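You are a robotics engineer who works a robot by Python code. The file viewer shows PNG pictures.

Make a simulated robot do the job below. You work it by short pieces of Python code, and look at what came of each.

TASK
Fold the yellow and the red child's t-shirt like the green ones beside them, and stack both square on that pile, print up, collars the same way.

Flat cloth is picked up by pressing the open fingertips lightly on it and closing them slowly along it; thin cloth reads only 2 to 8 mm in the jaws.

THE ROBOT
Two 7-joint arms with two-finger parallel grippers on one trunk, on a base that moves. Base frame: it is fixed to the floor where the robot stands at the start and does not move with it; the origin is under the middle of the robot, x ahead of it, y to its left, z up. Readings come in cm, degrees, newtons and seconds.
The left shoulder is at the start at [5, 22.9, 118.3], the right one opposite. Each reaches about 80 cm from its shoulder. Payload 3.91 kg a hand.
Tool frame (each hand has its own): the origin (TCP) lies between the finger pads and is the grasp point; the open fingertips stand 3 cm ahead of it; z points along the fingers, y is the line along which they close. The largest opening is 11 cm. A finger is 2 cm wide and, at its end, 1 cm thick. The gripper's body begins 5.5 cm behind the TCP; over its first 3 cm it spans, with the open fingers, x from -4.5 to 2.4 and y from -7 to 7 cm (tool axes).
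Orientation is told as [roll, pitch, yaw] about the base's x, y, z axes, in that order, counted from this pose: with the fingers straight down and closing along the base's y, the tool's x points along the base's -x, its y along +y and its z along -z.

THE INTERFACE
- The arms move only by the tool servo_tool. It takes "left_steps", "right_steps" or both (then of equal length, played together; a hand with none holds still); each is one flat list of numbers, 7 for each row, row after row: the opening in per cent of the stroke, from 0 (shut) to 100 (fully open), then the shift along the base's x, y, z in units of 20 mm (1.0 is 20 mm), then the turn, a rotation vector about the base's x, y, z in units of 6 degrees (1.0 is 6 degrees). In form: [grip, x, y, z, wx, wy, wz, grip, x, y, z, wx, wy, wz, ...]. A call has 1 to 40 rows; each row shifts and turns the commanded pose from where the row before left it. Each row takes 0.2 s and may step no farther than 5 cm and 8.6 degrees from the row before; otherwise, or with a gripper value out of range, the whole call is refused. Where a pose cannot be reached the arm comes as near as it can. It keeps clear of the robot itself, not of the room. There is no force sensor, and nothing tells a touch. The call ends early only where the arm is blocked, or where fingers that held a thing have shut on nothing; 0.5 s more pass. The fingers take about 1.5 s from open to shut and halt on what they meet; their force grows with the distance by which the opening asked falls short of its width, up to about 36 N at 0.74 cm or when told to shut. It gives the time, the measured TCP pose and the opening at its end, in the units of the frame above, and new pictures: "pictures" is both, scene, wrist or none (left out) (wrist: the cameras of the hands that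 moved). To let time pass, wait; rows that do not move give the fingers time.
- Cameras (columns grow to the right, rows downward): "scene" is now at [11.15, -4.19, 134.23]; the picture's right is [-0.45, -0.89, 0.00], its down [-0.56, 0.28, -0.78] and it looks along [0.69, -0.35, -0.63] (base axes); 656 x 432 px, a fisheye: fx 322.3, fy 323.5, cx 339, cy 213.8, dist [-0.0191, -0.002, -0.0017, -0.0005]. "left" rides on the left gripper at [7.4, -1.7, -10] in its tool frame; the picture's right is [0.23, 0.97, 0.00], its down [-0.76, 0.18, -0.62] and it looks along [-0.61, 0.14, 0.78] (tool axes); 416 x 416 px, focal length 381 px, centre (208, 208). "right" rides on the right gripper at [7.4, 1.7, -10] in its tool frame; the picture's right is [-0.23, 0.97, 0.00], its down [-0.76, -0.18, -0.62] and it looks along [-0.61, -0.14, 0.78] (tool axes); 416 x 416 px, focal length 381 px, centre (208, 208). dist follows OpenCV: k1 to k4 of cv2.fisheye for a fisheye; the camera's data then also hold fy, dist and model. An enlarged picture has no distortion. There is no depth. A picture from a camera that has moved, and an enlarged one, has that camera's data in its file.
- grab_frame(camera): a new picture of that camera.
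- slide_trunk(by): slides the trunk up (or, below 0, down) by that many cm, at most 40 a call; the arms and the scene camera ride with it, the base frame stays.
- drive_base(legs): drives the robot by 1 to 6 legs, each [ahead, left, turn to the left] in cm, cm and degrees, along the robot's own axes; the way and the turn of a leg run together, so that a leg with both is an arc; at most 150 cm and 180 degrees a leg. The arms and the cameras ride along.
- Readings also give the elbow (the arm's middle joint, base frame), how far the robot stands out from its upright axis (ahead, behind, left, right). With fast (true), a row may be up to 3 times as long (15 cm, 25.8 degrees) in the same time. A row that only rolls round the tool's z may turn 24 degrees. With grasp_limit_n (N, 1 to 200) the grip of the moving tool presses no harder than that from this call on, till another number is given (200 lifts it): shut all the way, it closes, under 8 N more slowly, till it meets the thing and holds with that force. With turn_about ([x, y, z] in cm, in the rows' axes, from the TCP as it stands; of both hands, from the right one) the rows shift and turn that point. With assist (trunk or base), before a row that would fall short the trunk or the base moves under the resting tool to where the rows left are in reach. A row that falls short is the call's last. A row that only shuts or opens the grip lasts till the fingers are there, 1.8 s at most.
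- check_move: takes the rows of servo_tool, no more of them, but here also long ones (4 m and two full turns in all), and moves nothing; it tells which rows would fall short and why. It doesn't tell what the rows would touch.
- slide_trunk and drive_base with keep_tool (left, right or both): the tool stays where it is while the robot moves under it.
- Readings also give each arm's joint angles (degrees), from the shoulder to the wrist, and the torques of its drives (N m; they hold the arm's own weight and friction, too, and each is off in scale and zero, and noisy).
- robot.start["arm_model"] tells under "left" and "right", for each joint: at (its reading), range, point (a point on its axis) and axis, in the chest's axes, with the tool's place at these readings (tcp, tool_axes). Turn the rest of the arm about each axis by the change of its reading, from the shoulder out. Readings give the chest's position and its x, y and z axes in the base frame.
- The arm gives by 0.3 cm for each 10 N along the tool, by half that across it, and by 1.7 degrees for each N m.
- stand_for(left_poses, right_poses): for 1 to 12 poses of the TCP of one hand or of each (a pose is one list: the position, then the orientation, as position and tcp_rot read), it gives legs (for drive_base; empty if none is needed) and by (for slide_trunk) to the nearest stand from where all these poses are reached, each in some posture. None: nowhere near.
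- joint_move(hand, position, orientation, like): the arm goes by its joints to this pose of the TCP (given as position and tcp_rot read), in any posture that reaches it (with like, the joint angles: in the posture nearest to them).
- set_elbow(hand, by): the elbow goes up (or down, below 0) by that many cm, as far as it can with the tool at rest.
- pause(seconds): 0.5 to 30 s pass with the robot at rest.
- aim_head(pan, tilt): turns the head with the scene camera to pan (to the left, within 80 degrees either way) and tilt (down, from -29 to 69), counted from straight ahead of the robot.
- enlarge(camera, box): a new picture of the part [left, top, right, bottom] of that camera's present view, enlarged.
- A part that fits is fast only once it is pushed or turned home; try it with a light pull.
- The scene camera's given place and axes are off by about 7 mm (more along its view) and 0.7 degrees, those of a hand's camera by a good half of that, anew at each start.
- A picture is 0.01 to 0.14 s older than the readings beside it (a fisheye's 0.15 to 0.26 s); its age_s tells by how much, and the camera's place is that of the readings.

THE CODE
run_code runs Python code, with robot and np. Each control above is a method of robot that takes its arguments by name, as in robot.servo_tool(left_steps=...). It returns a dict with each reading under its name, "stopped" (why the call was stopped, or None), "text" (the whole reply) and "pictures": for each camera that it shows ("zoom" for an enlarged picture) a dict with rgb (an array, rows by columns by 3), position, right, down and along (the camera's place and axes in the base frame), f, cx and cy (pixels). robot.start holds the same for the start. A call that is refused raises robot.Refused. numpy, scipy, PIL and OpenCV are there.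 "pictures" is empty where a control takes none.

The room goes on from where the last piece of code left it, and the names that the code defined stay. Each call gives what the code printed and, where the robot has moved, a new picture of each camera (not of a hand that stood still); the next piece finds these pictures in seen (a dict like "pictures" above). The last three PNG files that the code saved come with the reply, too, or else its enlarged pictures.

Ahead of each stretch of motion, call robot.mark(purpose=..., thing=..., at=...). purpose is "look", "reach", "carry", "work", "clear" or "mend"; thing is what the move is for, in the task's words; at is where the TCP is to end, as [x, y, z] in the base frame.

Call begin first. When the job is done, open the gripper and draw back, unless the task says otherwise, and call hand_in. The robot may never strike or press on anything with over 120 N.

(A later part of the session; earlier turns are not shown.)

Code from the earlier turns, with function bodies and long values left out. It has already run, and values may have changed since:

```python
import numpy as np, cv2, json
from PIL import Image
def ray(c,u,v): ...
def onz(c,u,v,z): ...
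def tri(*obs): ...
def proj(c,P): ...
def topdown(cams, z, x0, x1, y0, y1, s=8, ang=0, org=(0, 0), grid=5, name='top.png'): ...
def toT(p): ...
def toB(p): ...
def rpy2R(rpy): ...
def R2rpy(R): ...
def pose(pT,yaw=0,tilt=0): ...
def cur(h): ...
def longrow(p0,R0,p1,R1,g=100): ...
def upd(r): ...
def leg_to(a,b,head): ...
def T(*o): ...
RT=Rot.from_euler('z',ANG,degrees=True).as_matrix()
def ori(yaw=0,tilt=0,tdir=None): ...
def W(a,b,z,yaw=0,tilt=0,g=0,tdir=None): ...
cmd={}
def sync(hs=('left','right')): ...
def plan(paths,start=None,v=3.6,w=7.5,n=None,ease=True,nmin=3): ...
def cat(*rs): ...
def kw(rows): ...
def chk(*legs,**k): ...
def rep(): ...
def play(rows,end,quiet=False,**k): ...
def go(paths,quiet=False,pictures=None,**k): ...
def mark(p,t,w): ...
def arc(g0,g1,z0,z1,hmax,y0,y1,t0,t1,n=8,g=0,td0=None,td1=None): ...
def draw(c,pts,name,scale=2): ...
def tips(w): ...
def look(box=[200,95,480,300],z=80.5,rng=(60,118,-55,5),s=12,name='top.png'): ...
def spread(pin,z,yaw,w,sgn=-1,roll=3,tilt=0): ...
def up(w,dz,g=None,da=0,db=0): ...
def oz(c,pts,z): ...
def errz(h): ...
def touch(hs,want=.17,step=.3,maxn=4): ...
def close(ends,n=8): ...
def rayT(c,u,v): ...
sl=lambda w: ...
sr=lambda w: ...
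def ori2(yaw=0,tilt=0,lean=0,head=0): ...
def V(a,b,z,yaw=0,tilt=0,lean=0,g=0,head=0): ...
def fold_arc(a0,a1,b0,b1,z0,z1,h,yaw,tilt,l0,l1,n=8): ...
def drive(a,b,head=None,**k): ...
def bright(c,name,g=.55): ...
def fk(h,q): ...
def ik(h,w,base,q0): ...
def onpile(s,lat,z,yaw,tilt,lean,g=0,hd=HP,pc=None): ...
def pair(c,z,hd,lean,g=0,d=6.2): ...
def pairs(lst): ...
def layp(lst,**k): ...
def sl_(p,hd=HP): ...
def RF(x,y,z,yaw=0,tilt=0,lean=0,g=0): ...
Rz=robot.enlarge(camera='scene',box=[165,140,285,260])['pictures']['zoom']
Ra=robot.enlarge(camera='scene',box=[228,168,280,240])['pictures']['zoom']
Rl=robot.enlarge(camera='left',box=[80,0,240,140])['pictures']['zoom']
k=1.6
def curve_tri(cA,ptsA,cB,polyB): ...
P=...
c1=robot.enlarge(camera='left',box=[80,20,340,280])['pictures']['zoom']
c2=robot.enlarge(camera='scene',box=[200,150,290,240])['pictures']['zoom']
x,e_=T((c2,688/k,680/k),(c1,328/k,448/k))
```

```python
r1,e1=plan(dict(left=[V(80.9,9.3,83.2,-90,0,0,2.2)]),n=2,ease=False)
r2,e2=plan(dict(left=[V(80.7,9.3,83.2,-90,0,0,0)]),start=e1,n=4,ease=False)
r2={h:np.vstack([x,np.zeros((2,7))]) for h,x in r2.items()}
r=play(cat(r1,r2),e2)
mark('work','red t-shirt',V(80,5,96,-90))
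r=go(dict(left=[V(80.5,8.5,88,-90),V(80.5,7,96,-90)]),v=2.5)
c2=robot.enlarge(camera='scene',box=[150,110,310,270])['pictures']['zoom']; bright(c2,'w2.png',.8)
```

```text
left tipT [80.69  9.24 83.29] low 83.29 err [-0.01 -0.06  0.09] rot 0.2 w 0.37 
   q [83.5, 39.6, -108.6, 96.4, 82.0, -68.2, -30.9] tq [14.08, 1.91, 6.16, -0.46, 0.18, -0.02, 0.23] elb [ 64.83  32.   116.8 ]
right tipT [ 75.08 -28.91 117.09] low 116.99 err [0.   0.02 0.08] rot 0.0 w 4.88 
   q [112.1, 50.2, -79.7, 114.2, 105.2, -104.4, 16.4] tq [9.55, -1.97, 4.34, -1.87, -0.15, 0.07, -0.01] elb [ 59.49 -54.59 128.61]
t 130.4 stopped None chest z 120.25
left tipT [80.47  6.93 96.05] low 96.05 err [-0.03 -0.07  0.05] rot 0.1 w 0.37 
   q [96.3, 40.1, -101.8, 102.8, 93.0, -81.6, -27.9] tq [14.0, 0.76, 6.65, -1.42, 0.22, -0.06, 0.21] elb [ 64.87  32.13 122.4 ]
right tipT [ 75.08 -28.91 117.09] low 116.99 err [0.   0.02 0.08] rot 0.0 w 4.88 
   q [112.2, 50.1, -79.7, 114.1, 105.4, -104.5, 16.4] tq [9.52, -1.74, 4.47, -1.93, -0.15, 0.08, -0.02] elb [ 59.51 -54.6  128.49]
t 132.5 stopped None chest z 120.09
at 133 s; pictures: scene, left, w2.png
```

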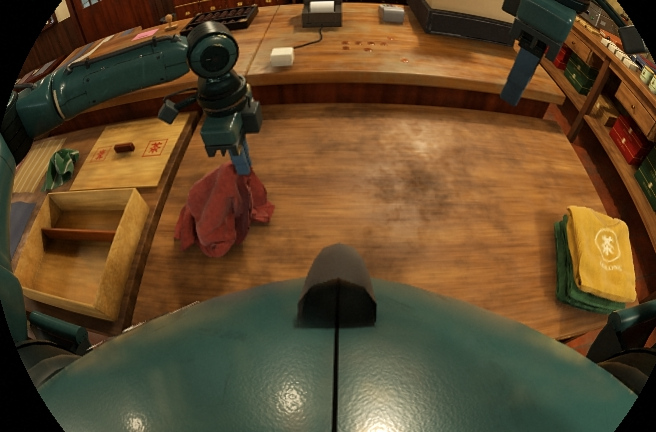

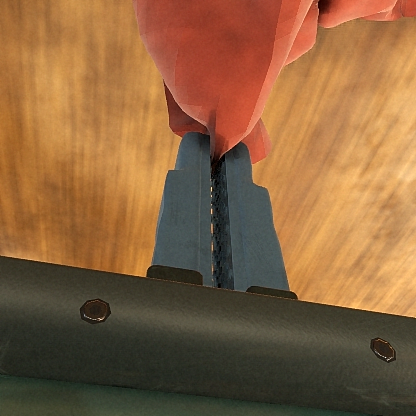

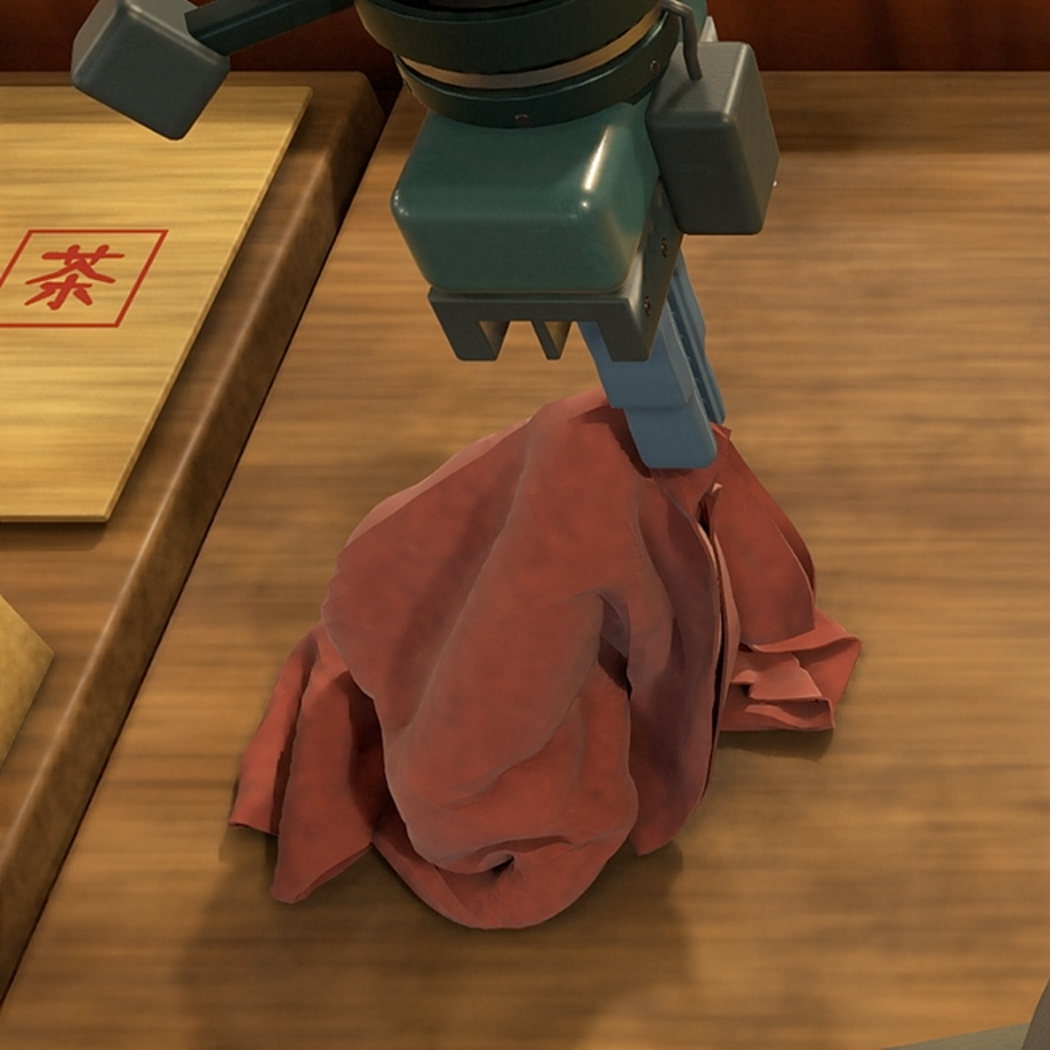

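```python
P=dict(left=[V(80.5,4,112,-90,3,-15),V(81,-2,128,-90,8,-35),V(82,-7,142,-90,12,-55)])
chk(P)
mark('work','red t-shirt',P['left'][-1])
r=go(P,v=3.6,w=6)
c2=robot.enlarge(camera='scene',box=[200,0,460,260])['pictures']['zoom']; bright(c2,'w2.png',.75)
```

```text
every row is in reach
left tipT [ 82.01  -7.07 142.81] low 142.08 err [ 0.01 -0.07  0.08] rot 0.2 w 0.37 
   q [120.9, 30.6, -69.3, 73.3, 127.4, -77.2, -23.8] tq [13.55, 1.06, 5.43, -2.21, 0.38, 0.82, 0.25] elb [ 63.33  27.86 135.1 ]
right tipT [ 75.09 -28.92 117.09] low 116.99 err [0.01 0.02 0.08] rot 0.0 w 4.88 
   q [112.0, 50.2, -79.8, 114.3, 105.2, -104.3, 16.5] tq [9.56, -1.64, 4.45, -1.88, -0.12, 0.13, -0.03] elb [ 59.51 -54.6  128.58]
t 136.6 stopped None chest z 120.29
at 137 s; pictures: scene, left, w2.png
```

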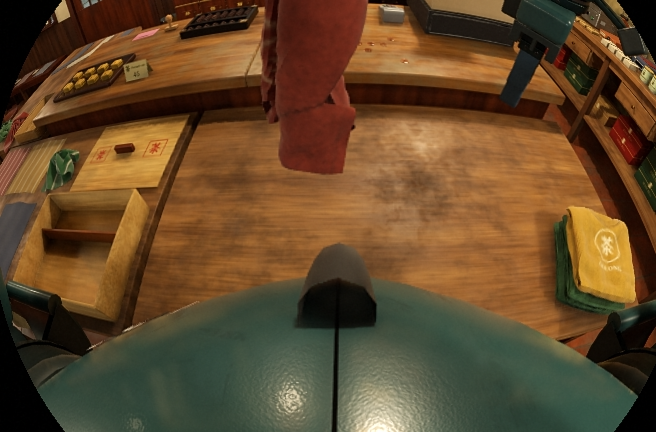

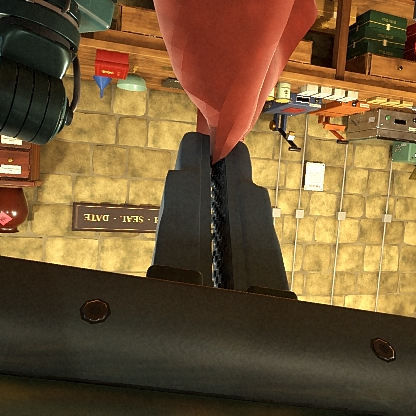

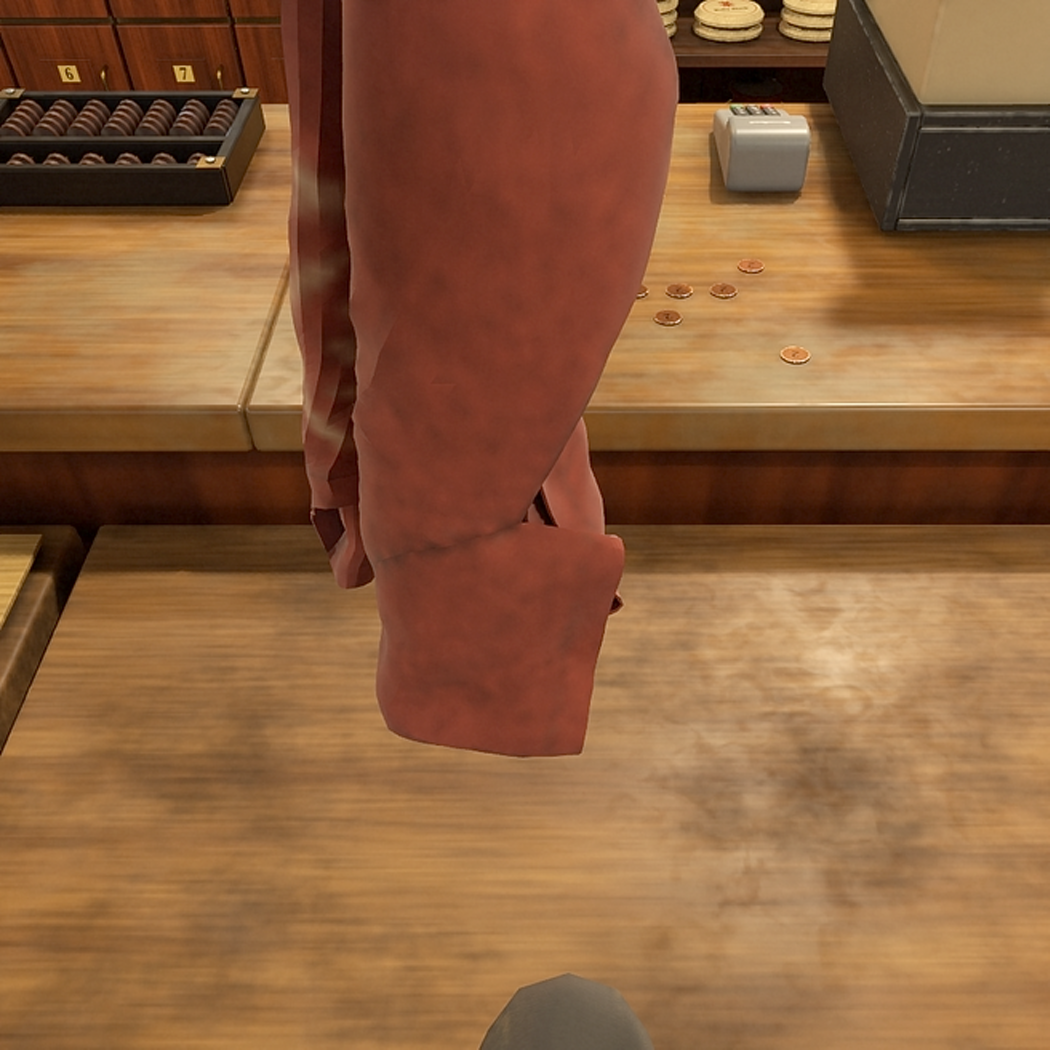

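```python
mark('look','red t-shirt',cmd['left'])
r=upd(robot.aim_head(pan=0,tilt=28))
H1=robot.enlarge(camera='scene',box=[200,10,480,350])['pictures']['zoom']; bright(H1,'w2.png',.75)
cr=robot.grab_frame(camera='right')['pictures']['right']; bright(cr,'w.png',.7)
```

```text
at 139 s; pictures: scene, w2.png, w.png
```

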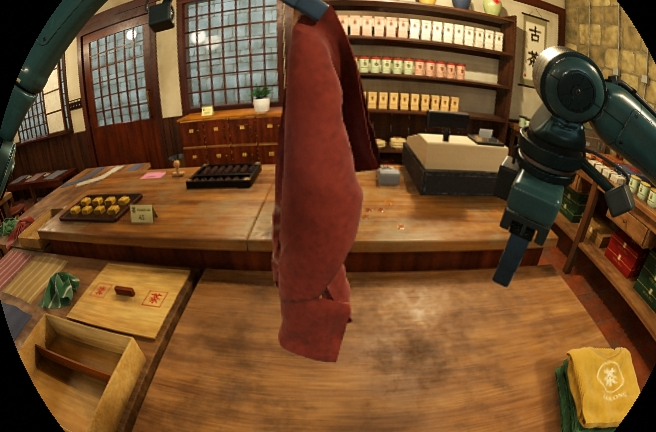

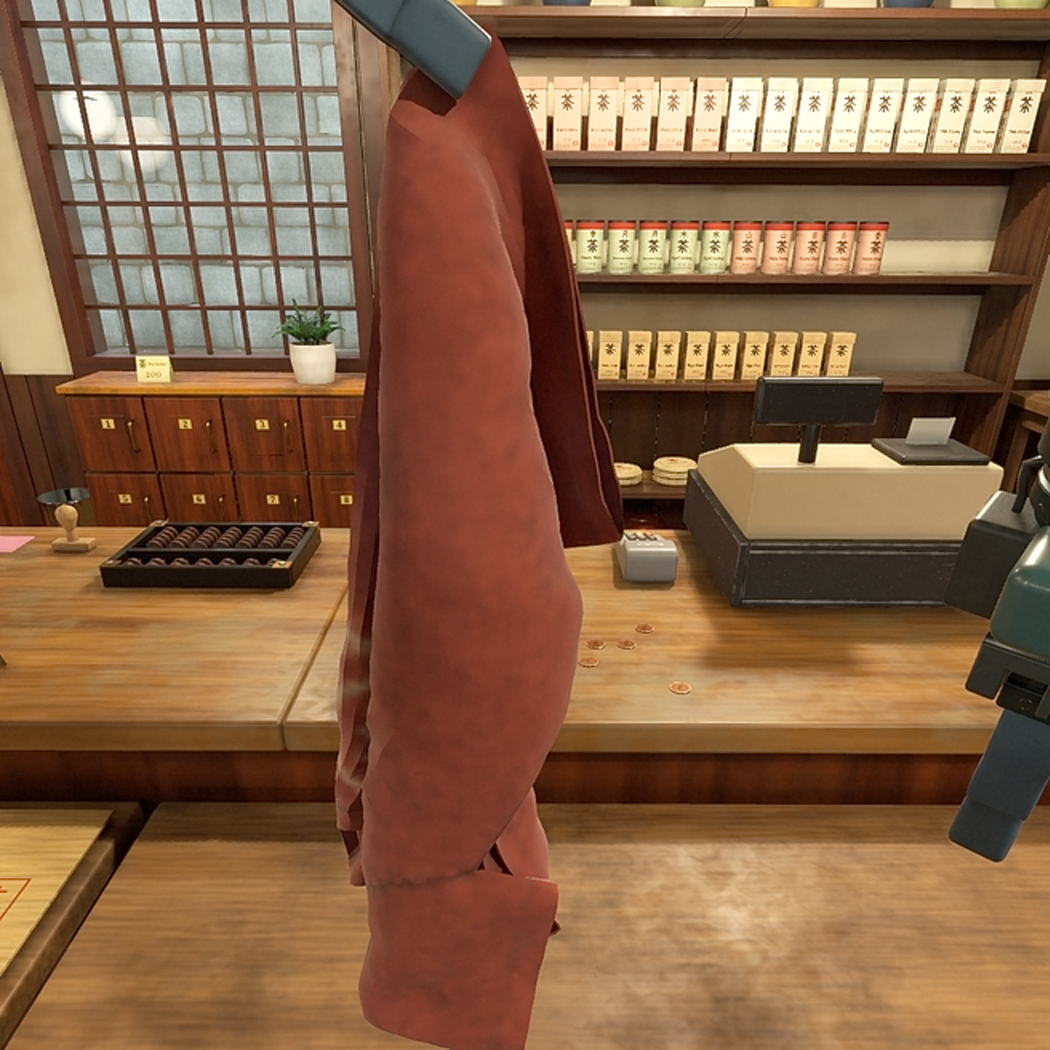

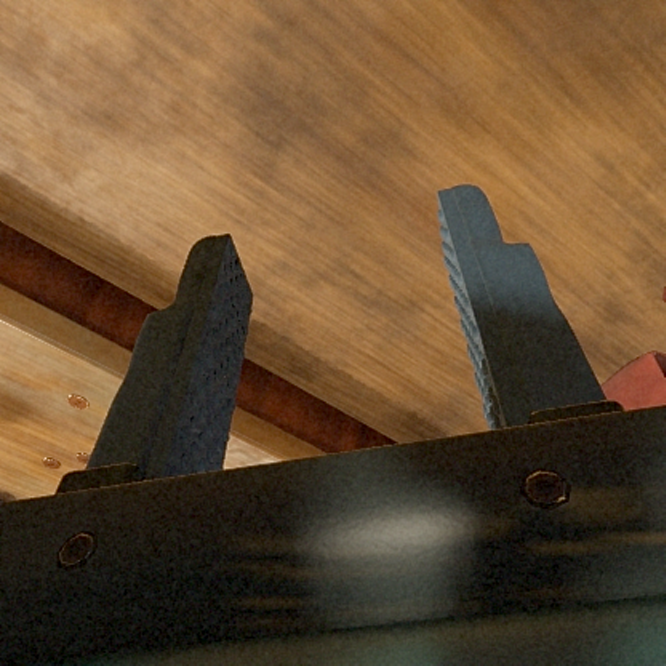

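```python
p,d=rayT(H1,622/k,540/k); print([p+d*(a-p[0])/d[0] for a in (78,82,86,90,95)])
def FO(tip,fd,camdir,g):
    """waypoint from finger direction and the side on which the camera sits (table frame)"""
    z=np.array(fd,float);z/=np.linalg.norm(z);x=np.array(camdir,float);x-=z*(x@z);x/=np.linalg.norm(x)
    return (toB(tip),RT@np.c_[x,np.cross(z,x),z],g)
for cam in ([0,0,1],[0,0,-1]):
    P=dict(right=[FO([80,-30,117],[.35,.6,-.7],[-.3,.3,.1] if cam[2]>0 else [0,-1,-1],5),FO([84,-29,117],[.35,1,0],cam,5)])
    chk(P)
```

```text
[array([ 78.  , -13.2 , 127.09]), array([ 82.  , -13.73, 125.64]), array([ 86.  , -14.26, 124.2 ]), array([ 90.  , -14.8 , 122.75]), array([ 95.  , -15.46, 120.94])]
every row is in reach
every row is in reach
at 139 s; pictures: scene
```

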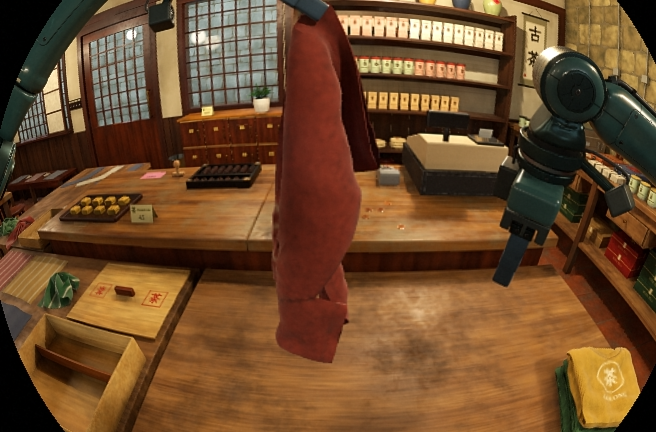

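```python
P=dict(right=[FO([79,-31,113],[.2,.6,-.75],[-.3,-1,-.5],5),FO([84,-32,110],[.05,1,-.22],[0,0,-1],6)])
chk(P)
mark('reach','red t-shirt',P['right'][-1])
r=go(P)
H2=robot.enlarge(camera='scene',box=[250,20,430,280])['pictures']['zoom']; bright(H2,'w2.png',.6)
cr=robot.grab_frame(camera='right')['pictures']['right']
Image.fromarray(cv2.resize((255*(cr['rgb'][::-1,::-1]/255.)**.65).astype(np.uint8),None,fx=2.4,fy=2.4,interpolation=cv2.INTER_CUBIC)).save('w.png')
```

```text
every row is in reach
left tipT [ 81.99  -7.05 142.77] low 142.03 err [-0.01 -0.05  0.03] rot 0.4 w 0.37 
   q [120.9, 30.6, -69.3, 73.4, 127.4, -77.2, -23.8] tq [13.47, 1.1, 5.46, -2.6, 0.37, 0.82, 0.22] elb [ 63.33  27.86 135.1 ]
right tipT [ 84.01 -31.99 110.16] low 109.28 err [0.01 0.01 0.16] rot 0.4 w 6.1 
   q [64.8, 65.3, -65.0, 83.0, 156.7, -72.2, -85.7] tq [10.54, 5.18, 5.37, 1.8, 1.01, 0.24, 0.04] elb [ 53.33 -59.46 114.9 ]
t 142.3 stopped None chest z 120.32
at 142 s; pictures: scene, right, w2.png, w.png
```

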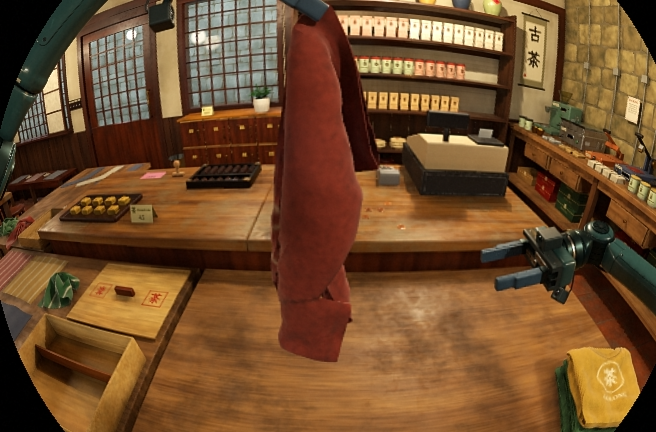

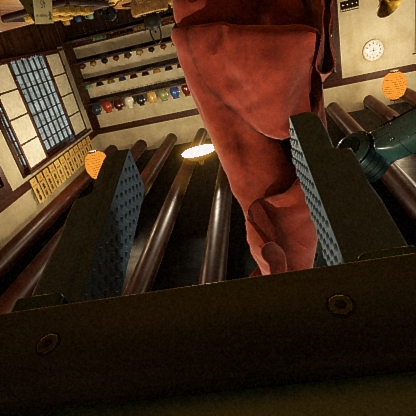

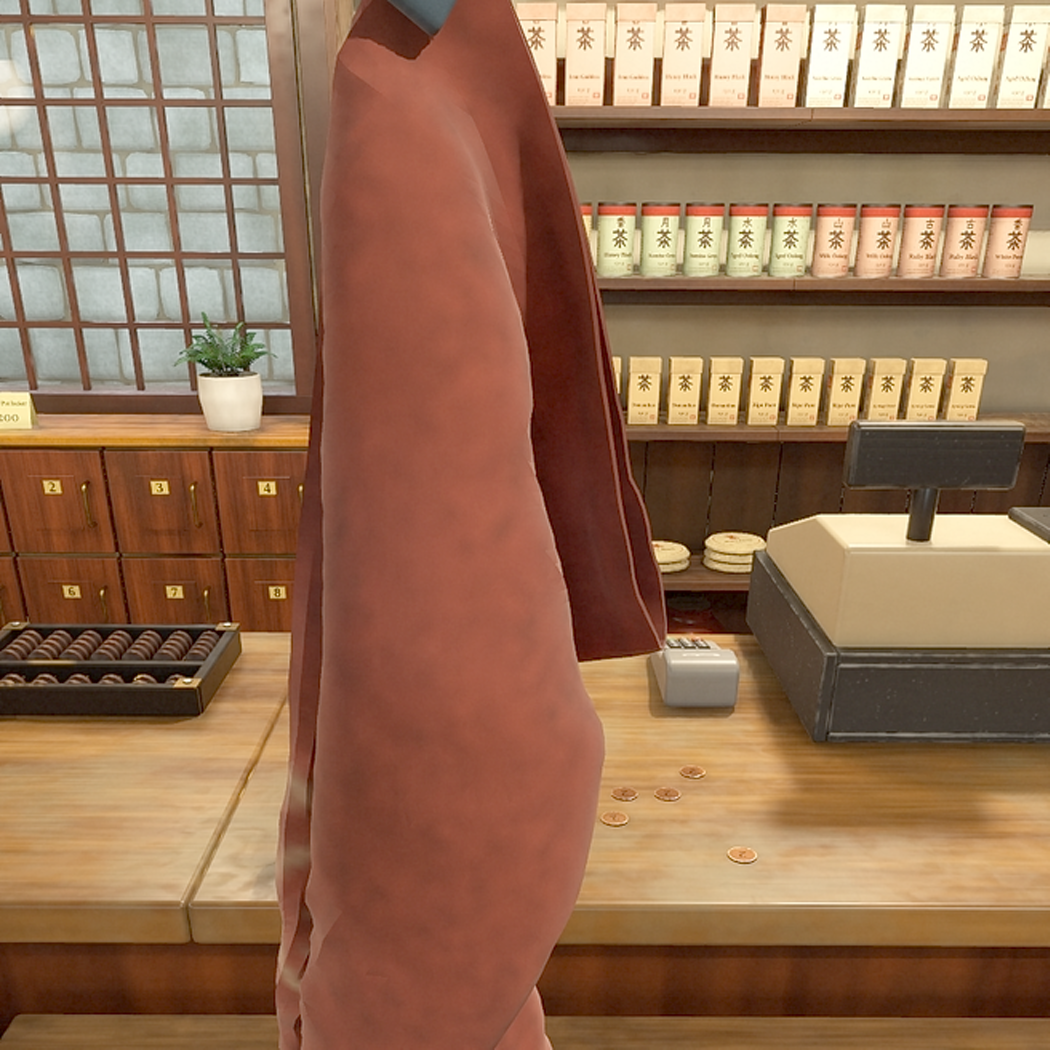

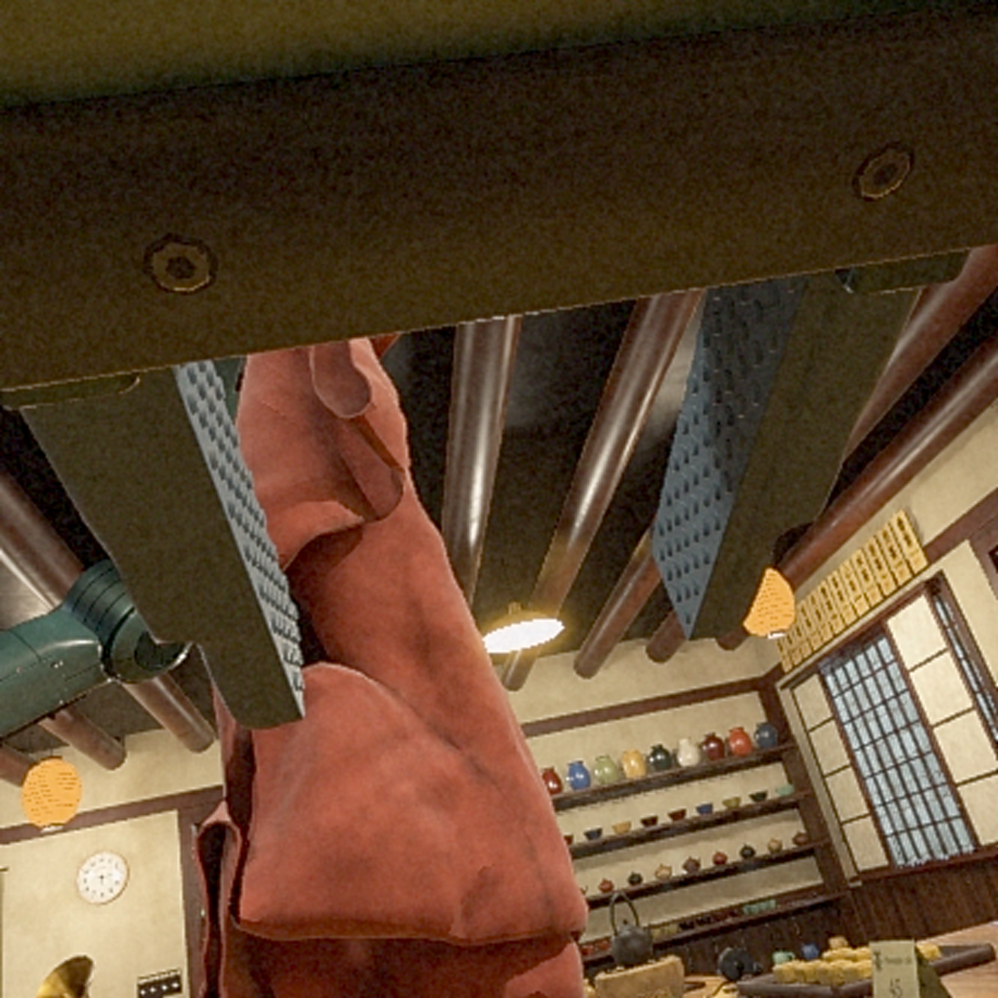

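```python
def upr(c,name,g=.65,f=2.2):
    Image.fromarray(cv2.resize((255*(c['rgb'][::-1,::-1]/255.)**g).astype(np.uint8),None,fx=f,fy=f,interpolation=cv2.INTER_CUBIC)).save(name)
Wr=robot.enlarge(camera='right',box=[205,150,335,280])['pictures']['zoom']; upr(Wr,'w.png')
Wl=robot.enlarge(camera='left',box=[140,0,330,190])['pictures']['zoom']; upr(Wl,'w3.png')
H3=robot.enlarge(camera='scene',box=[280,0,390,110])['pictures']['zoom']; bright(H3,'w2.png',.55)
```

```text
at 142 s; pictures: w.png, w3.png, w2.png
```

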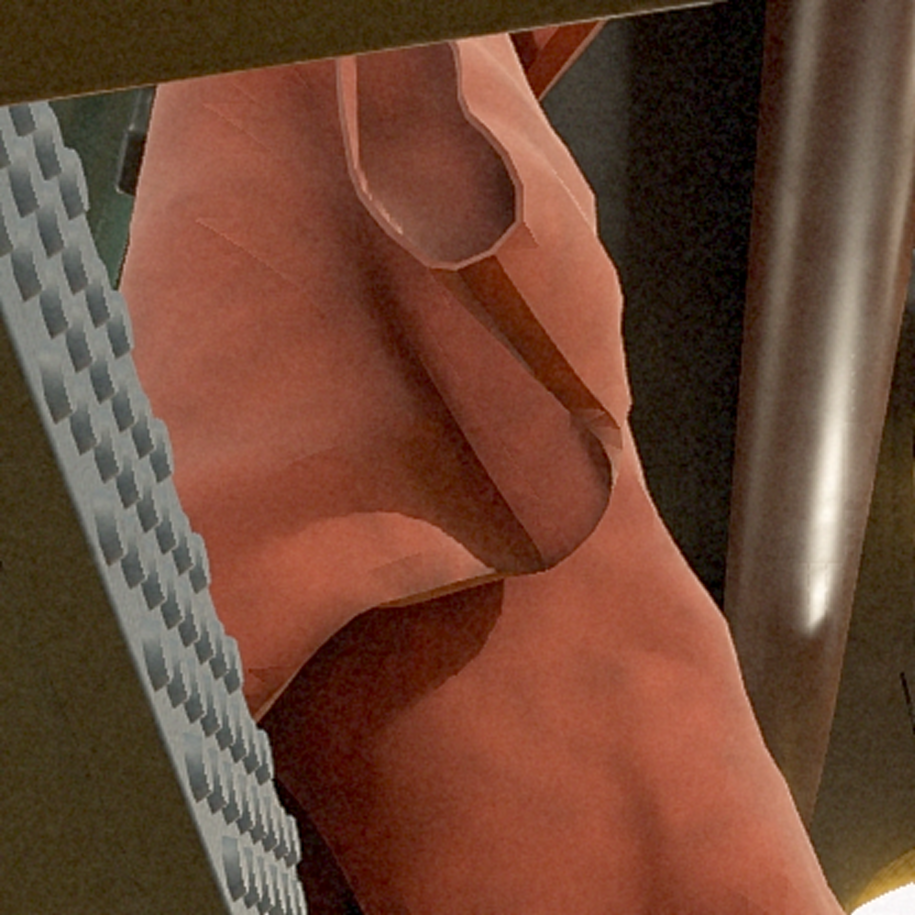

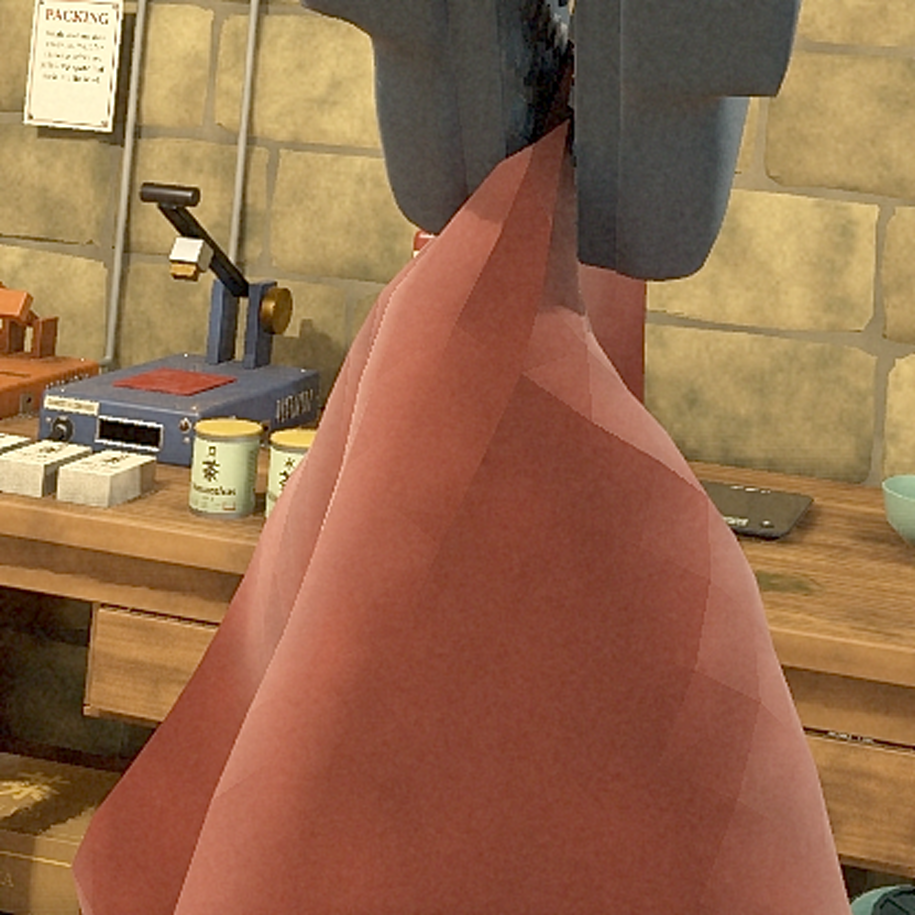

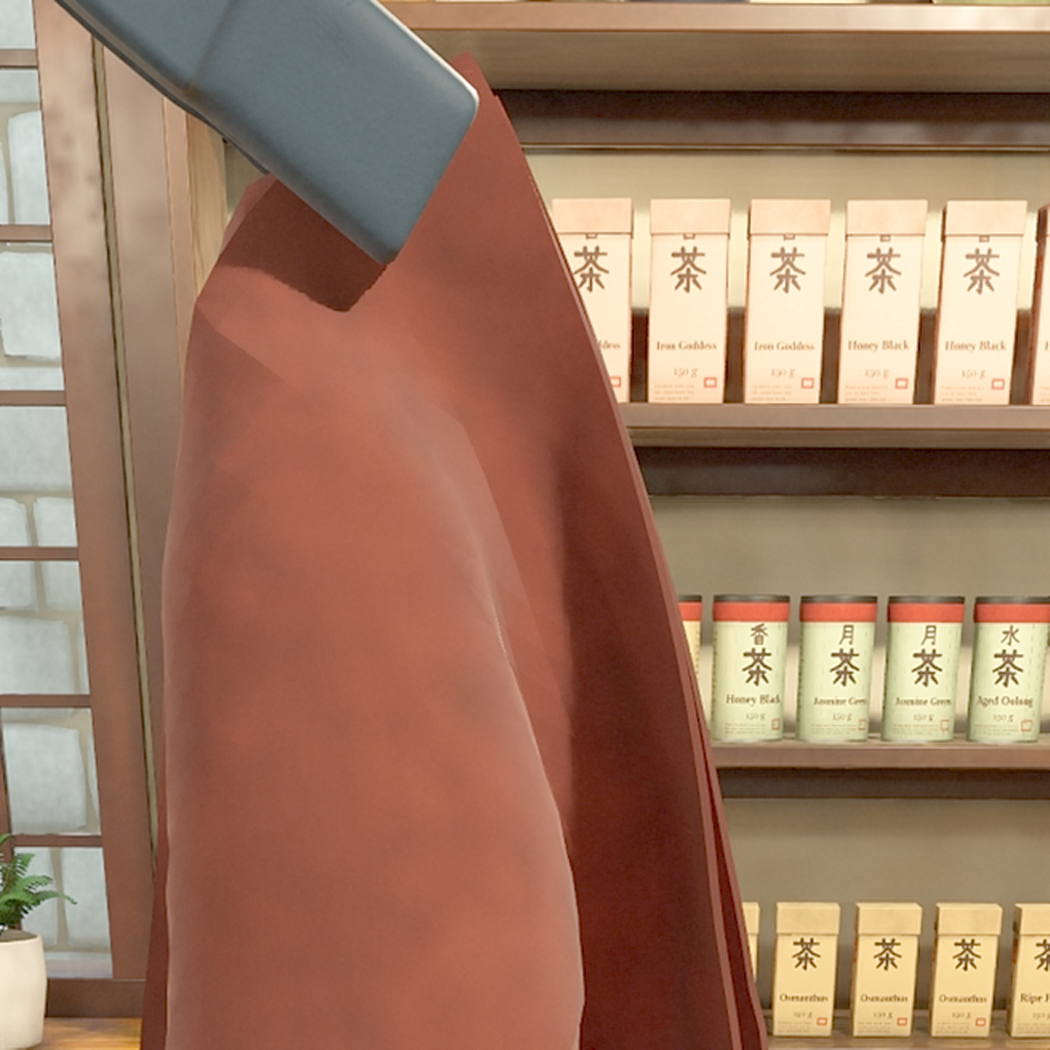

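```python
def uf(x,y,f=2.2): return 416-x/f,416-y/f
x,e_=T((H2,665/k,648/k),(Wr,*uf(445,268))); print(x,e_,np.linalg.norm(x-toT(cmd['left'][0])))
for pt in [(600,420),(545,570),(380,607),(260,720)]:
    p,d=rayT(Wr,*uf(*pt)); print(pt,[(p+d*(b-p[1])/d[1]).round(1).tolist() for b in (-12,-8,-4)])
for pt in [(585,935),(240,925),(320,665),(215,820)]:
    p,d=rayT(cr,*uf(*pt,2.4)); print(pt,[(p+d*(b-p[1])/d[1]).round(1).tolist() for b in (-12,-8,-4)])
print('bottom',T((H1,527/k,1049/k),(c2,582/k,753/k)),T((H1,557/k,883/k),(c2,623/k,540/k)))
H4=robot.enlarge(camera='scene',box=[250,200,390,370])['pictures']['zoom']; bright(H4,'w2.png',.55)
for pt in [(335,362),(281,345),(351,303),(362,200),(272,280)]:
    p,d=rayT(seen['scene'],*pt); print(pt,[(p+d*(a-p[0])/d[0]).round(1).tolist() for a in (76,80,84,88)])
```

```text
[ 82.87 -14.11 125.64] [0.33, 0.33] 18.537415520012974
(600, 420) [[84.9, -12.0, 124.4], [85.3, -8.0, 126.6], [85.6, -4.0, 128.8]]
(545, 570) [[83.7, -12.0, 122.2], [83.9, -8.0, 124.1], [84.2, -4.0, 126.0]]
(380, 607) [[81.4, -12.0, 122.0], [81.3, -8.0, 123.9], [81.3, -4.0, 125.8]]
(260, 720) [[79.6, -12.0, 120.6], [79.3, -8.0, 122.4], [79.1, -4.0, 124.1]]
(585, 935) [[88.0, -12.0, 105.4], [88.7, -8.0, 105.4], [89.5, -4.0, 105.4]]
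(240, 925) [[76.7, -12.0, 108.2], [76.1, -8.0, 108.5], [75.6, -4.0, 108.8]]
(320, 665) [[80.5, -12.0, 116.6], [80.3, -8.0, 117.8], [80.2, -4.0, 119.1]]
(215, 820) [[76.2, -12.0, 111.7], [75.6, -8.0, 112.5], [74.9, -4.0, 113.2]]
bottom (array([ 72.35,  -9.65, 104.3 ]), [0.15, 0.15]) (array([ 74.2 , -10.93, 112.76]), [0.15, 0.15])
(335, 362) [[76.0, -8.6, 98.7], [80.0, -8.5, 93.2], [84.0, -8.5, 87.6], [88.0, -8.4, 82.1]]
(281, 345) [[76.0, -1.1, 102.5], [80.0, -0.0, 97.5], [84.0, 1.1, 92.5], [88.0, 2.3, 87.4]]
(351, 303) [[76.0, -10.6, 111.0], [80.0, -10.9, 107.2], [84.0, -11.1, 103.3], [88.0, -11.3, 99.5]]
(362, 200) [[76.0, -11.4, 124.6], [80.0, -11.8, 122.7], [84.0, -12.1, 120.8], [88.0, -12.4, 118.9]]
(272, 280) [[76.0, -1.5, 114.5], [80.0, -0.4, 111.1], [84.0, 0.7, 107.8], [88.0, 1.8, 104.5]]
at 142 s; pictures: w2.png
```

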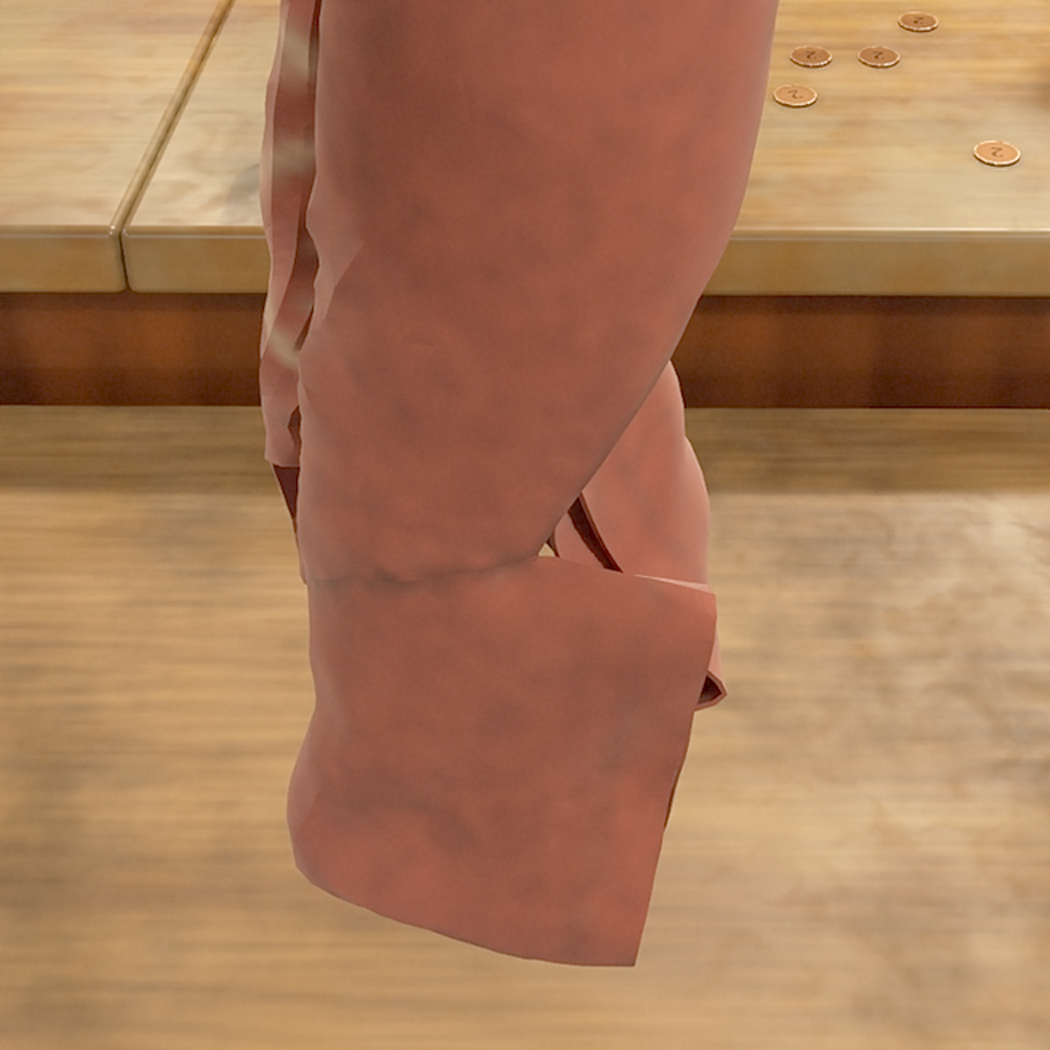

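```python
P=dict(right=[FO([89,-29,125],[-.08,1,-.22],[0,0,-1],8)])
chk(P)
mark('look','red t-shirt',P['right'][-1])
r=go(P)
cr=robot.grab_frame(camera='right')['pictures']['right']; upr(cr,'w.png',f=2.4)
```

```text
every row is in reach
left tipT [ 81.99  -7.05 142.78] low 142.04 err [-0.01 -0.05  0.04] rot 0.4 w 0.37 
   q [121.0, 30.5, -69.3, 73.2, 127.5, -77.3, -23.8] tq [13.42, 0.86, 5.4, -2.61, 0.41, 0.82, 0.22] elb [ 63.33  27.86 135.1 ]
right tipT [ 88.96 -28.95 125.13] low 124.25 err [-0.04  0.05  0.13] rot 0.3 w 7.84 
   q [82.9, 44.8, -54.0, 59.9, 145.4, -91.2, -66.2] tq [12.96, 1.2, 4.46, 2.57, 1.05, 0.6, 0.01] elb [ 62.97 -52.78 118.61]
t 144.1 stopped None chest z 120.24
at 144 s; pictures: scene, right, w.png
```

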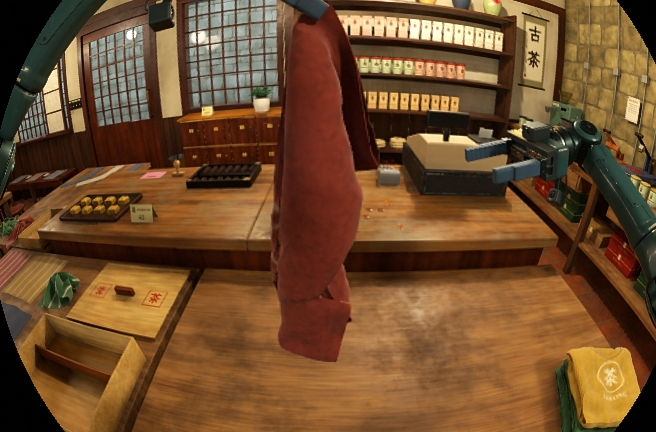

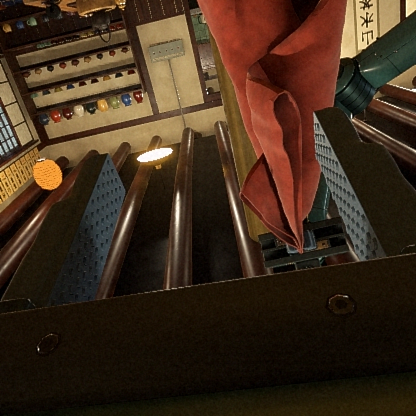

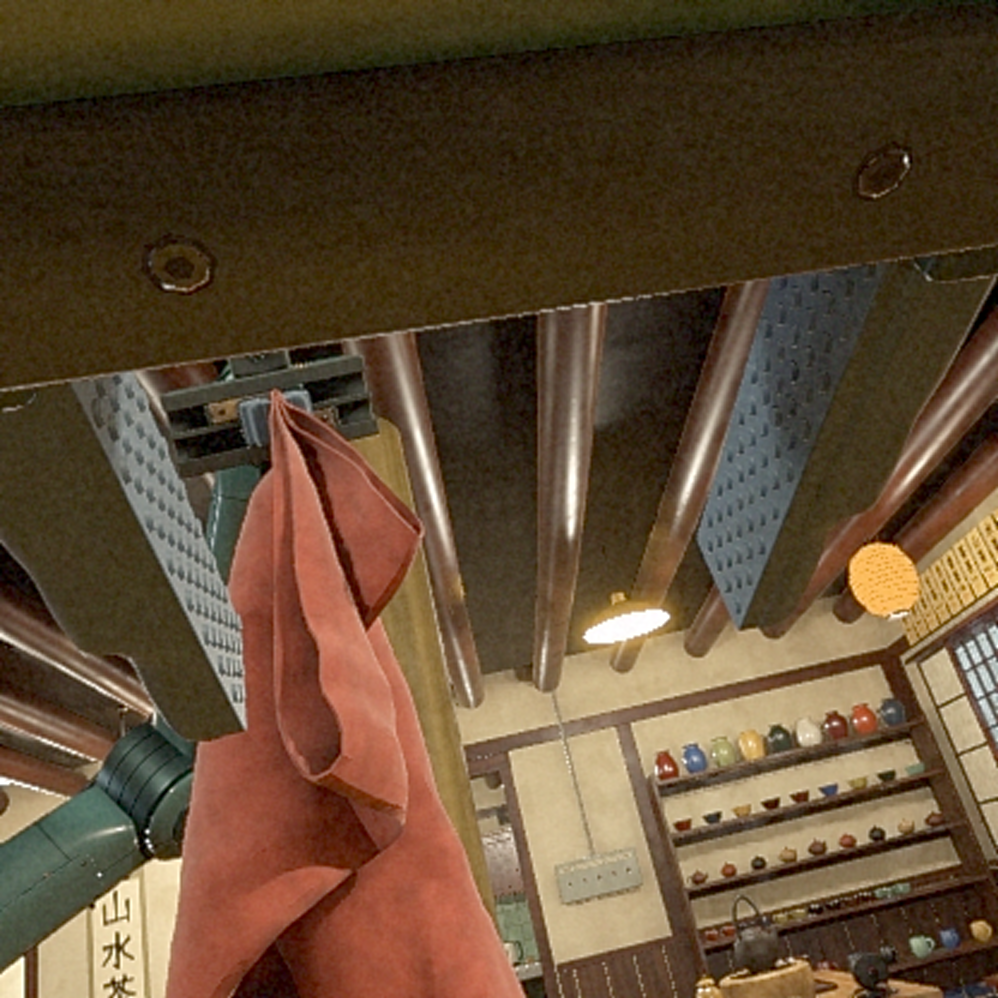

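```python
Wr2=robot.enlarge(camera='right',box=[200,50,350,260])['pictures']['zoom']; upr(Wr2,'w3.png')
x,e_=T((H2,665/k,648/k),(cr,*uf(310,778,2.4))); print(x,e_)
fd=np.array([.12,1,-.5]);fd/=np.linalg.norm(fd)
GRc=np.array([83.4,-11.6,126.4])
P=dict(right=[FO(GRc-fd*6.5,fd,[0,0,-1],5)])
chk(P,dict(right=[FO(GRc,fd,[0,0,-1],5)]))
mark('reach','red t-shirt',FO(GRc,fd,[0,0,-1],5))
r=go(P,v=2.5)
H5=robot.enlarge(camera='scene',box=[330,90,450,210])['pictures']['zoom']; bright(H5,'w2.png',.6)
cr=robot.grab_frame(camera='right')['pictures']['right']; upr(cr,'w.png',f=2.4)
```

```text
[ 82.54 -13.94 126.01] [0.51, 0.51]
every row is in reach
left tipT [ 81.99  -7.03 142.77] low 142.03 err [-0.01 -0.03  0.03] rot 0.3 w 0.37 
   q [120.9, 30.6, -69.3, 73.3, 127.4, -77.3, -23.8] tq [14.14, 0.21, 5.49, -2.68, 0.36, 0.84, 0.23] elb [ 63.33  27.86 135.1 ]
right tipT [ 82.6  -17.39 129.36] low 128.55 err [-0.1  -0.01  0.07] rot 0.1 w 4.92 
   q [94.5, 48.4, -60.8, 93.2, 130.1, -67.9, -32.5] tq [11.4, -0.09, 5.28, -0.26, 0.57, 0.88, -0.04] elb [ 61.61 -54.13 123.  ]
t 146.4 stopped None chest z 120.27
at 146 s; pictures: scene, right, w3.png, w2.png, w.png
```

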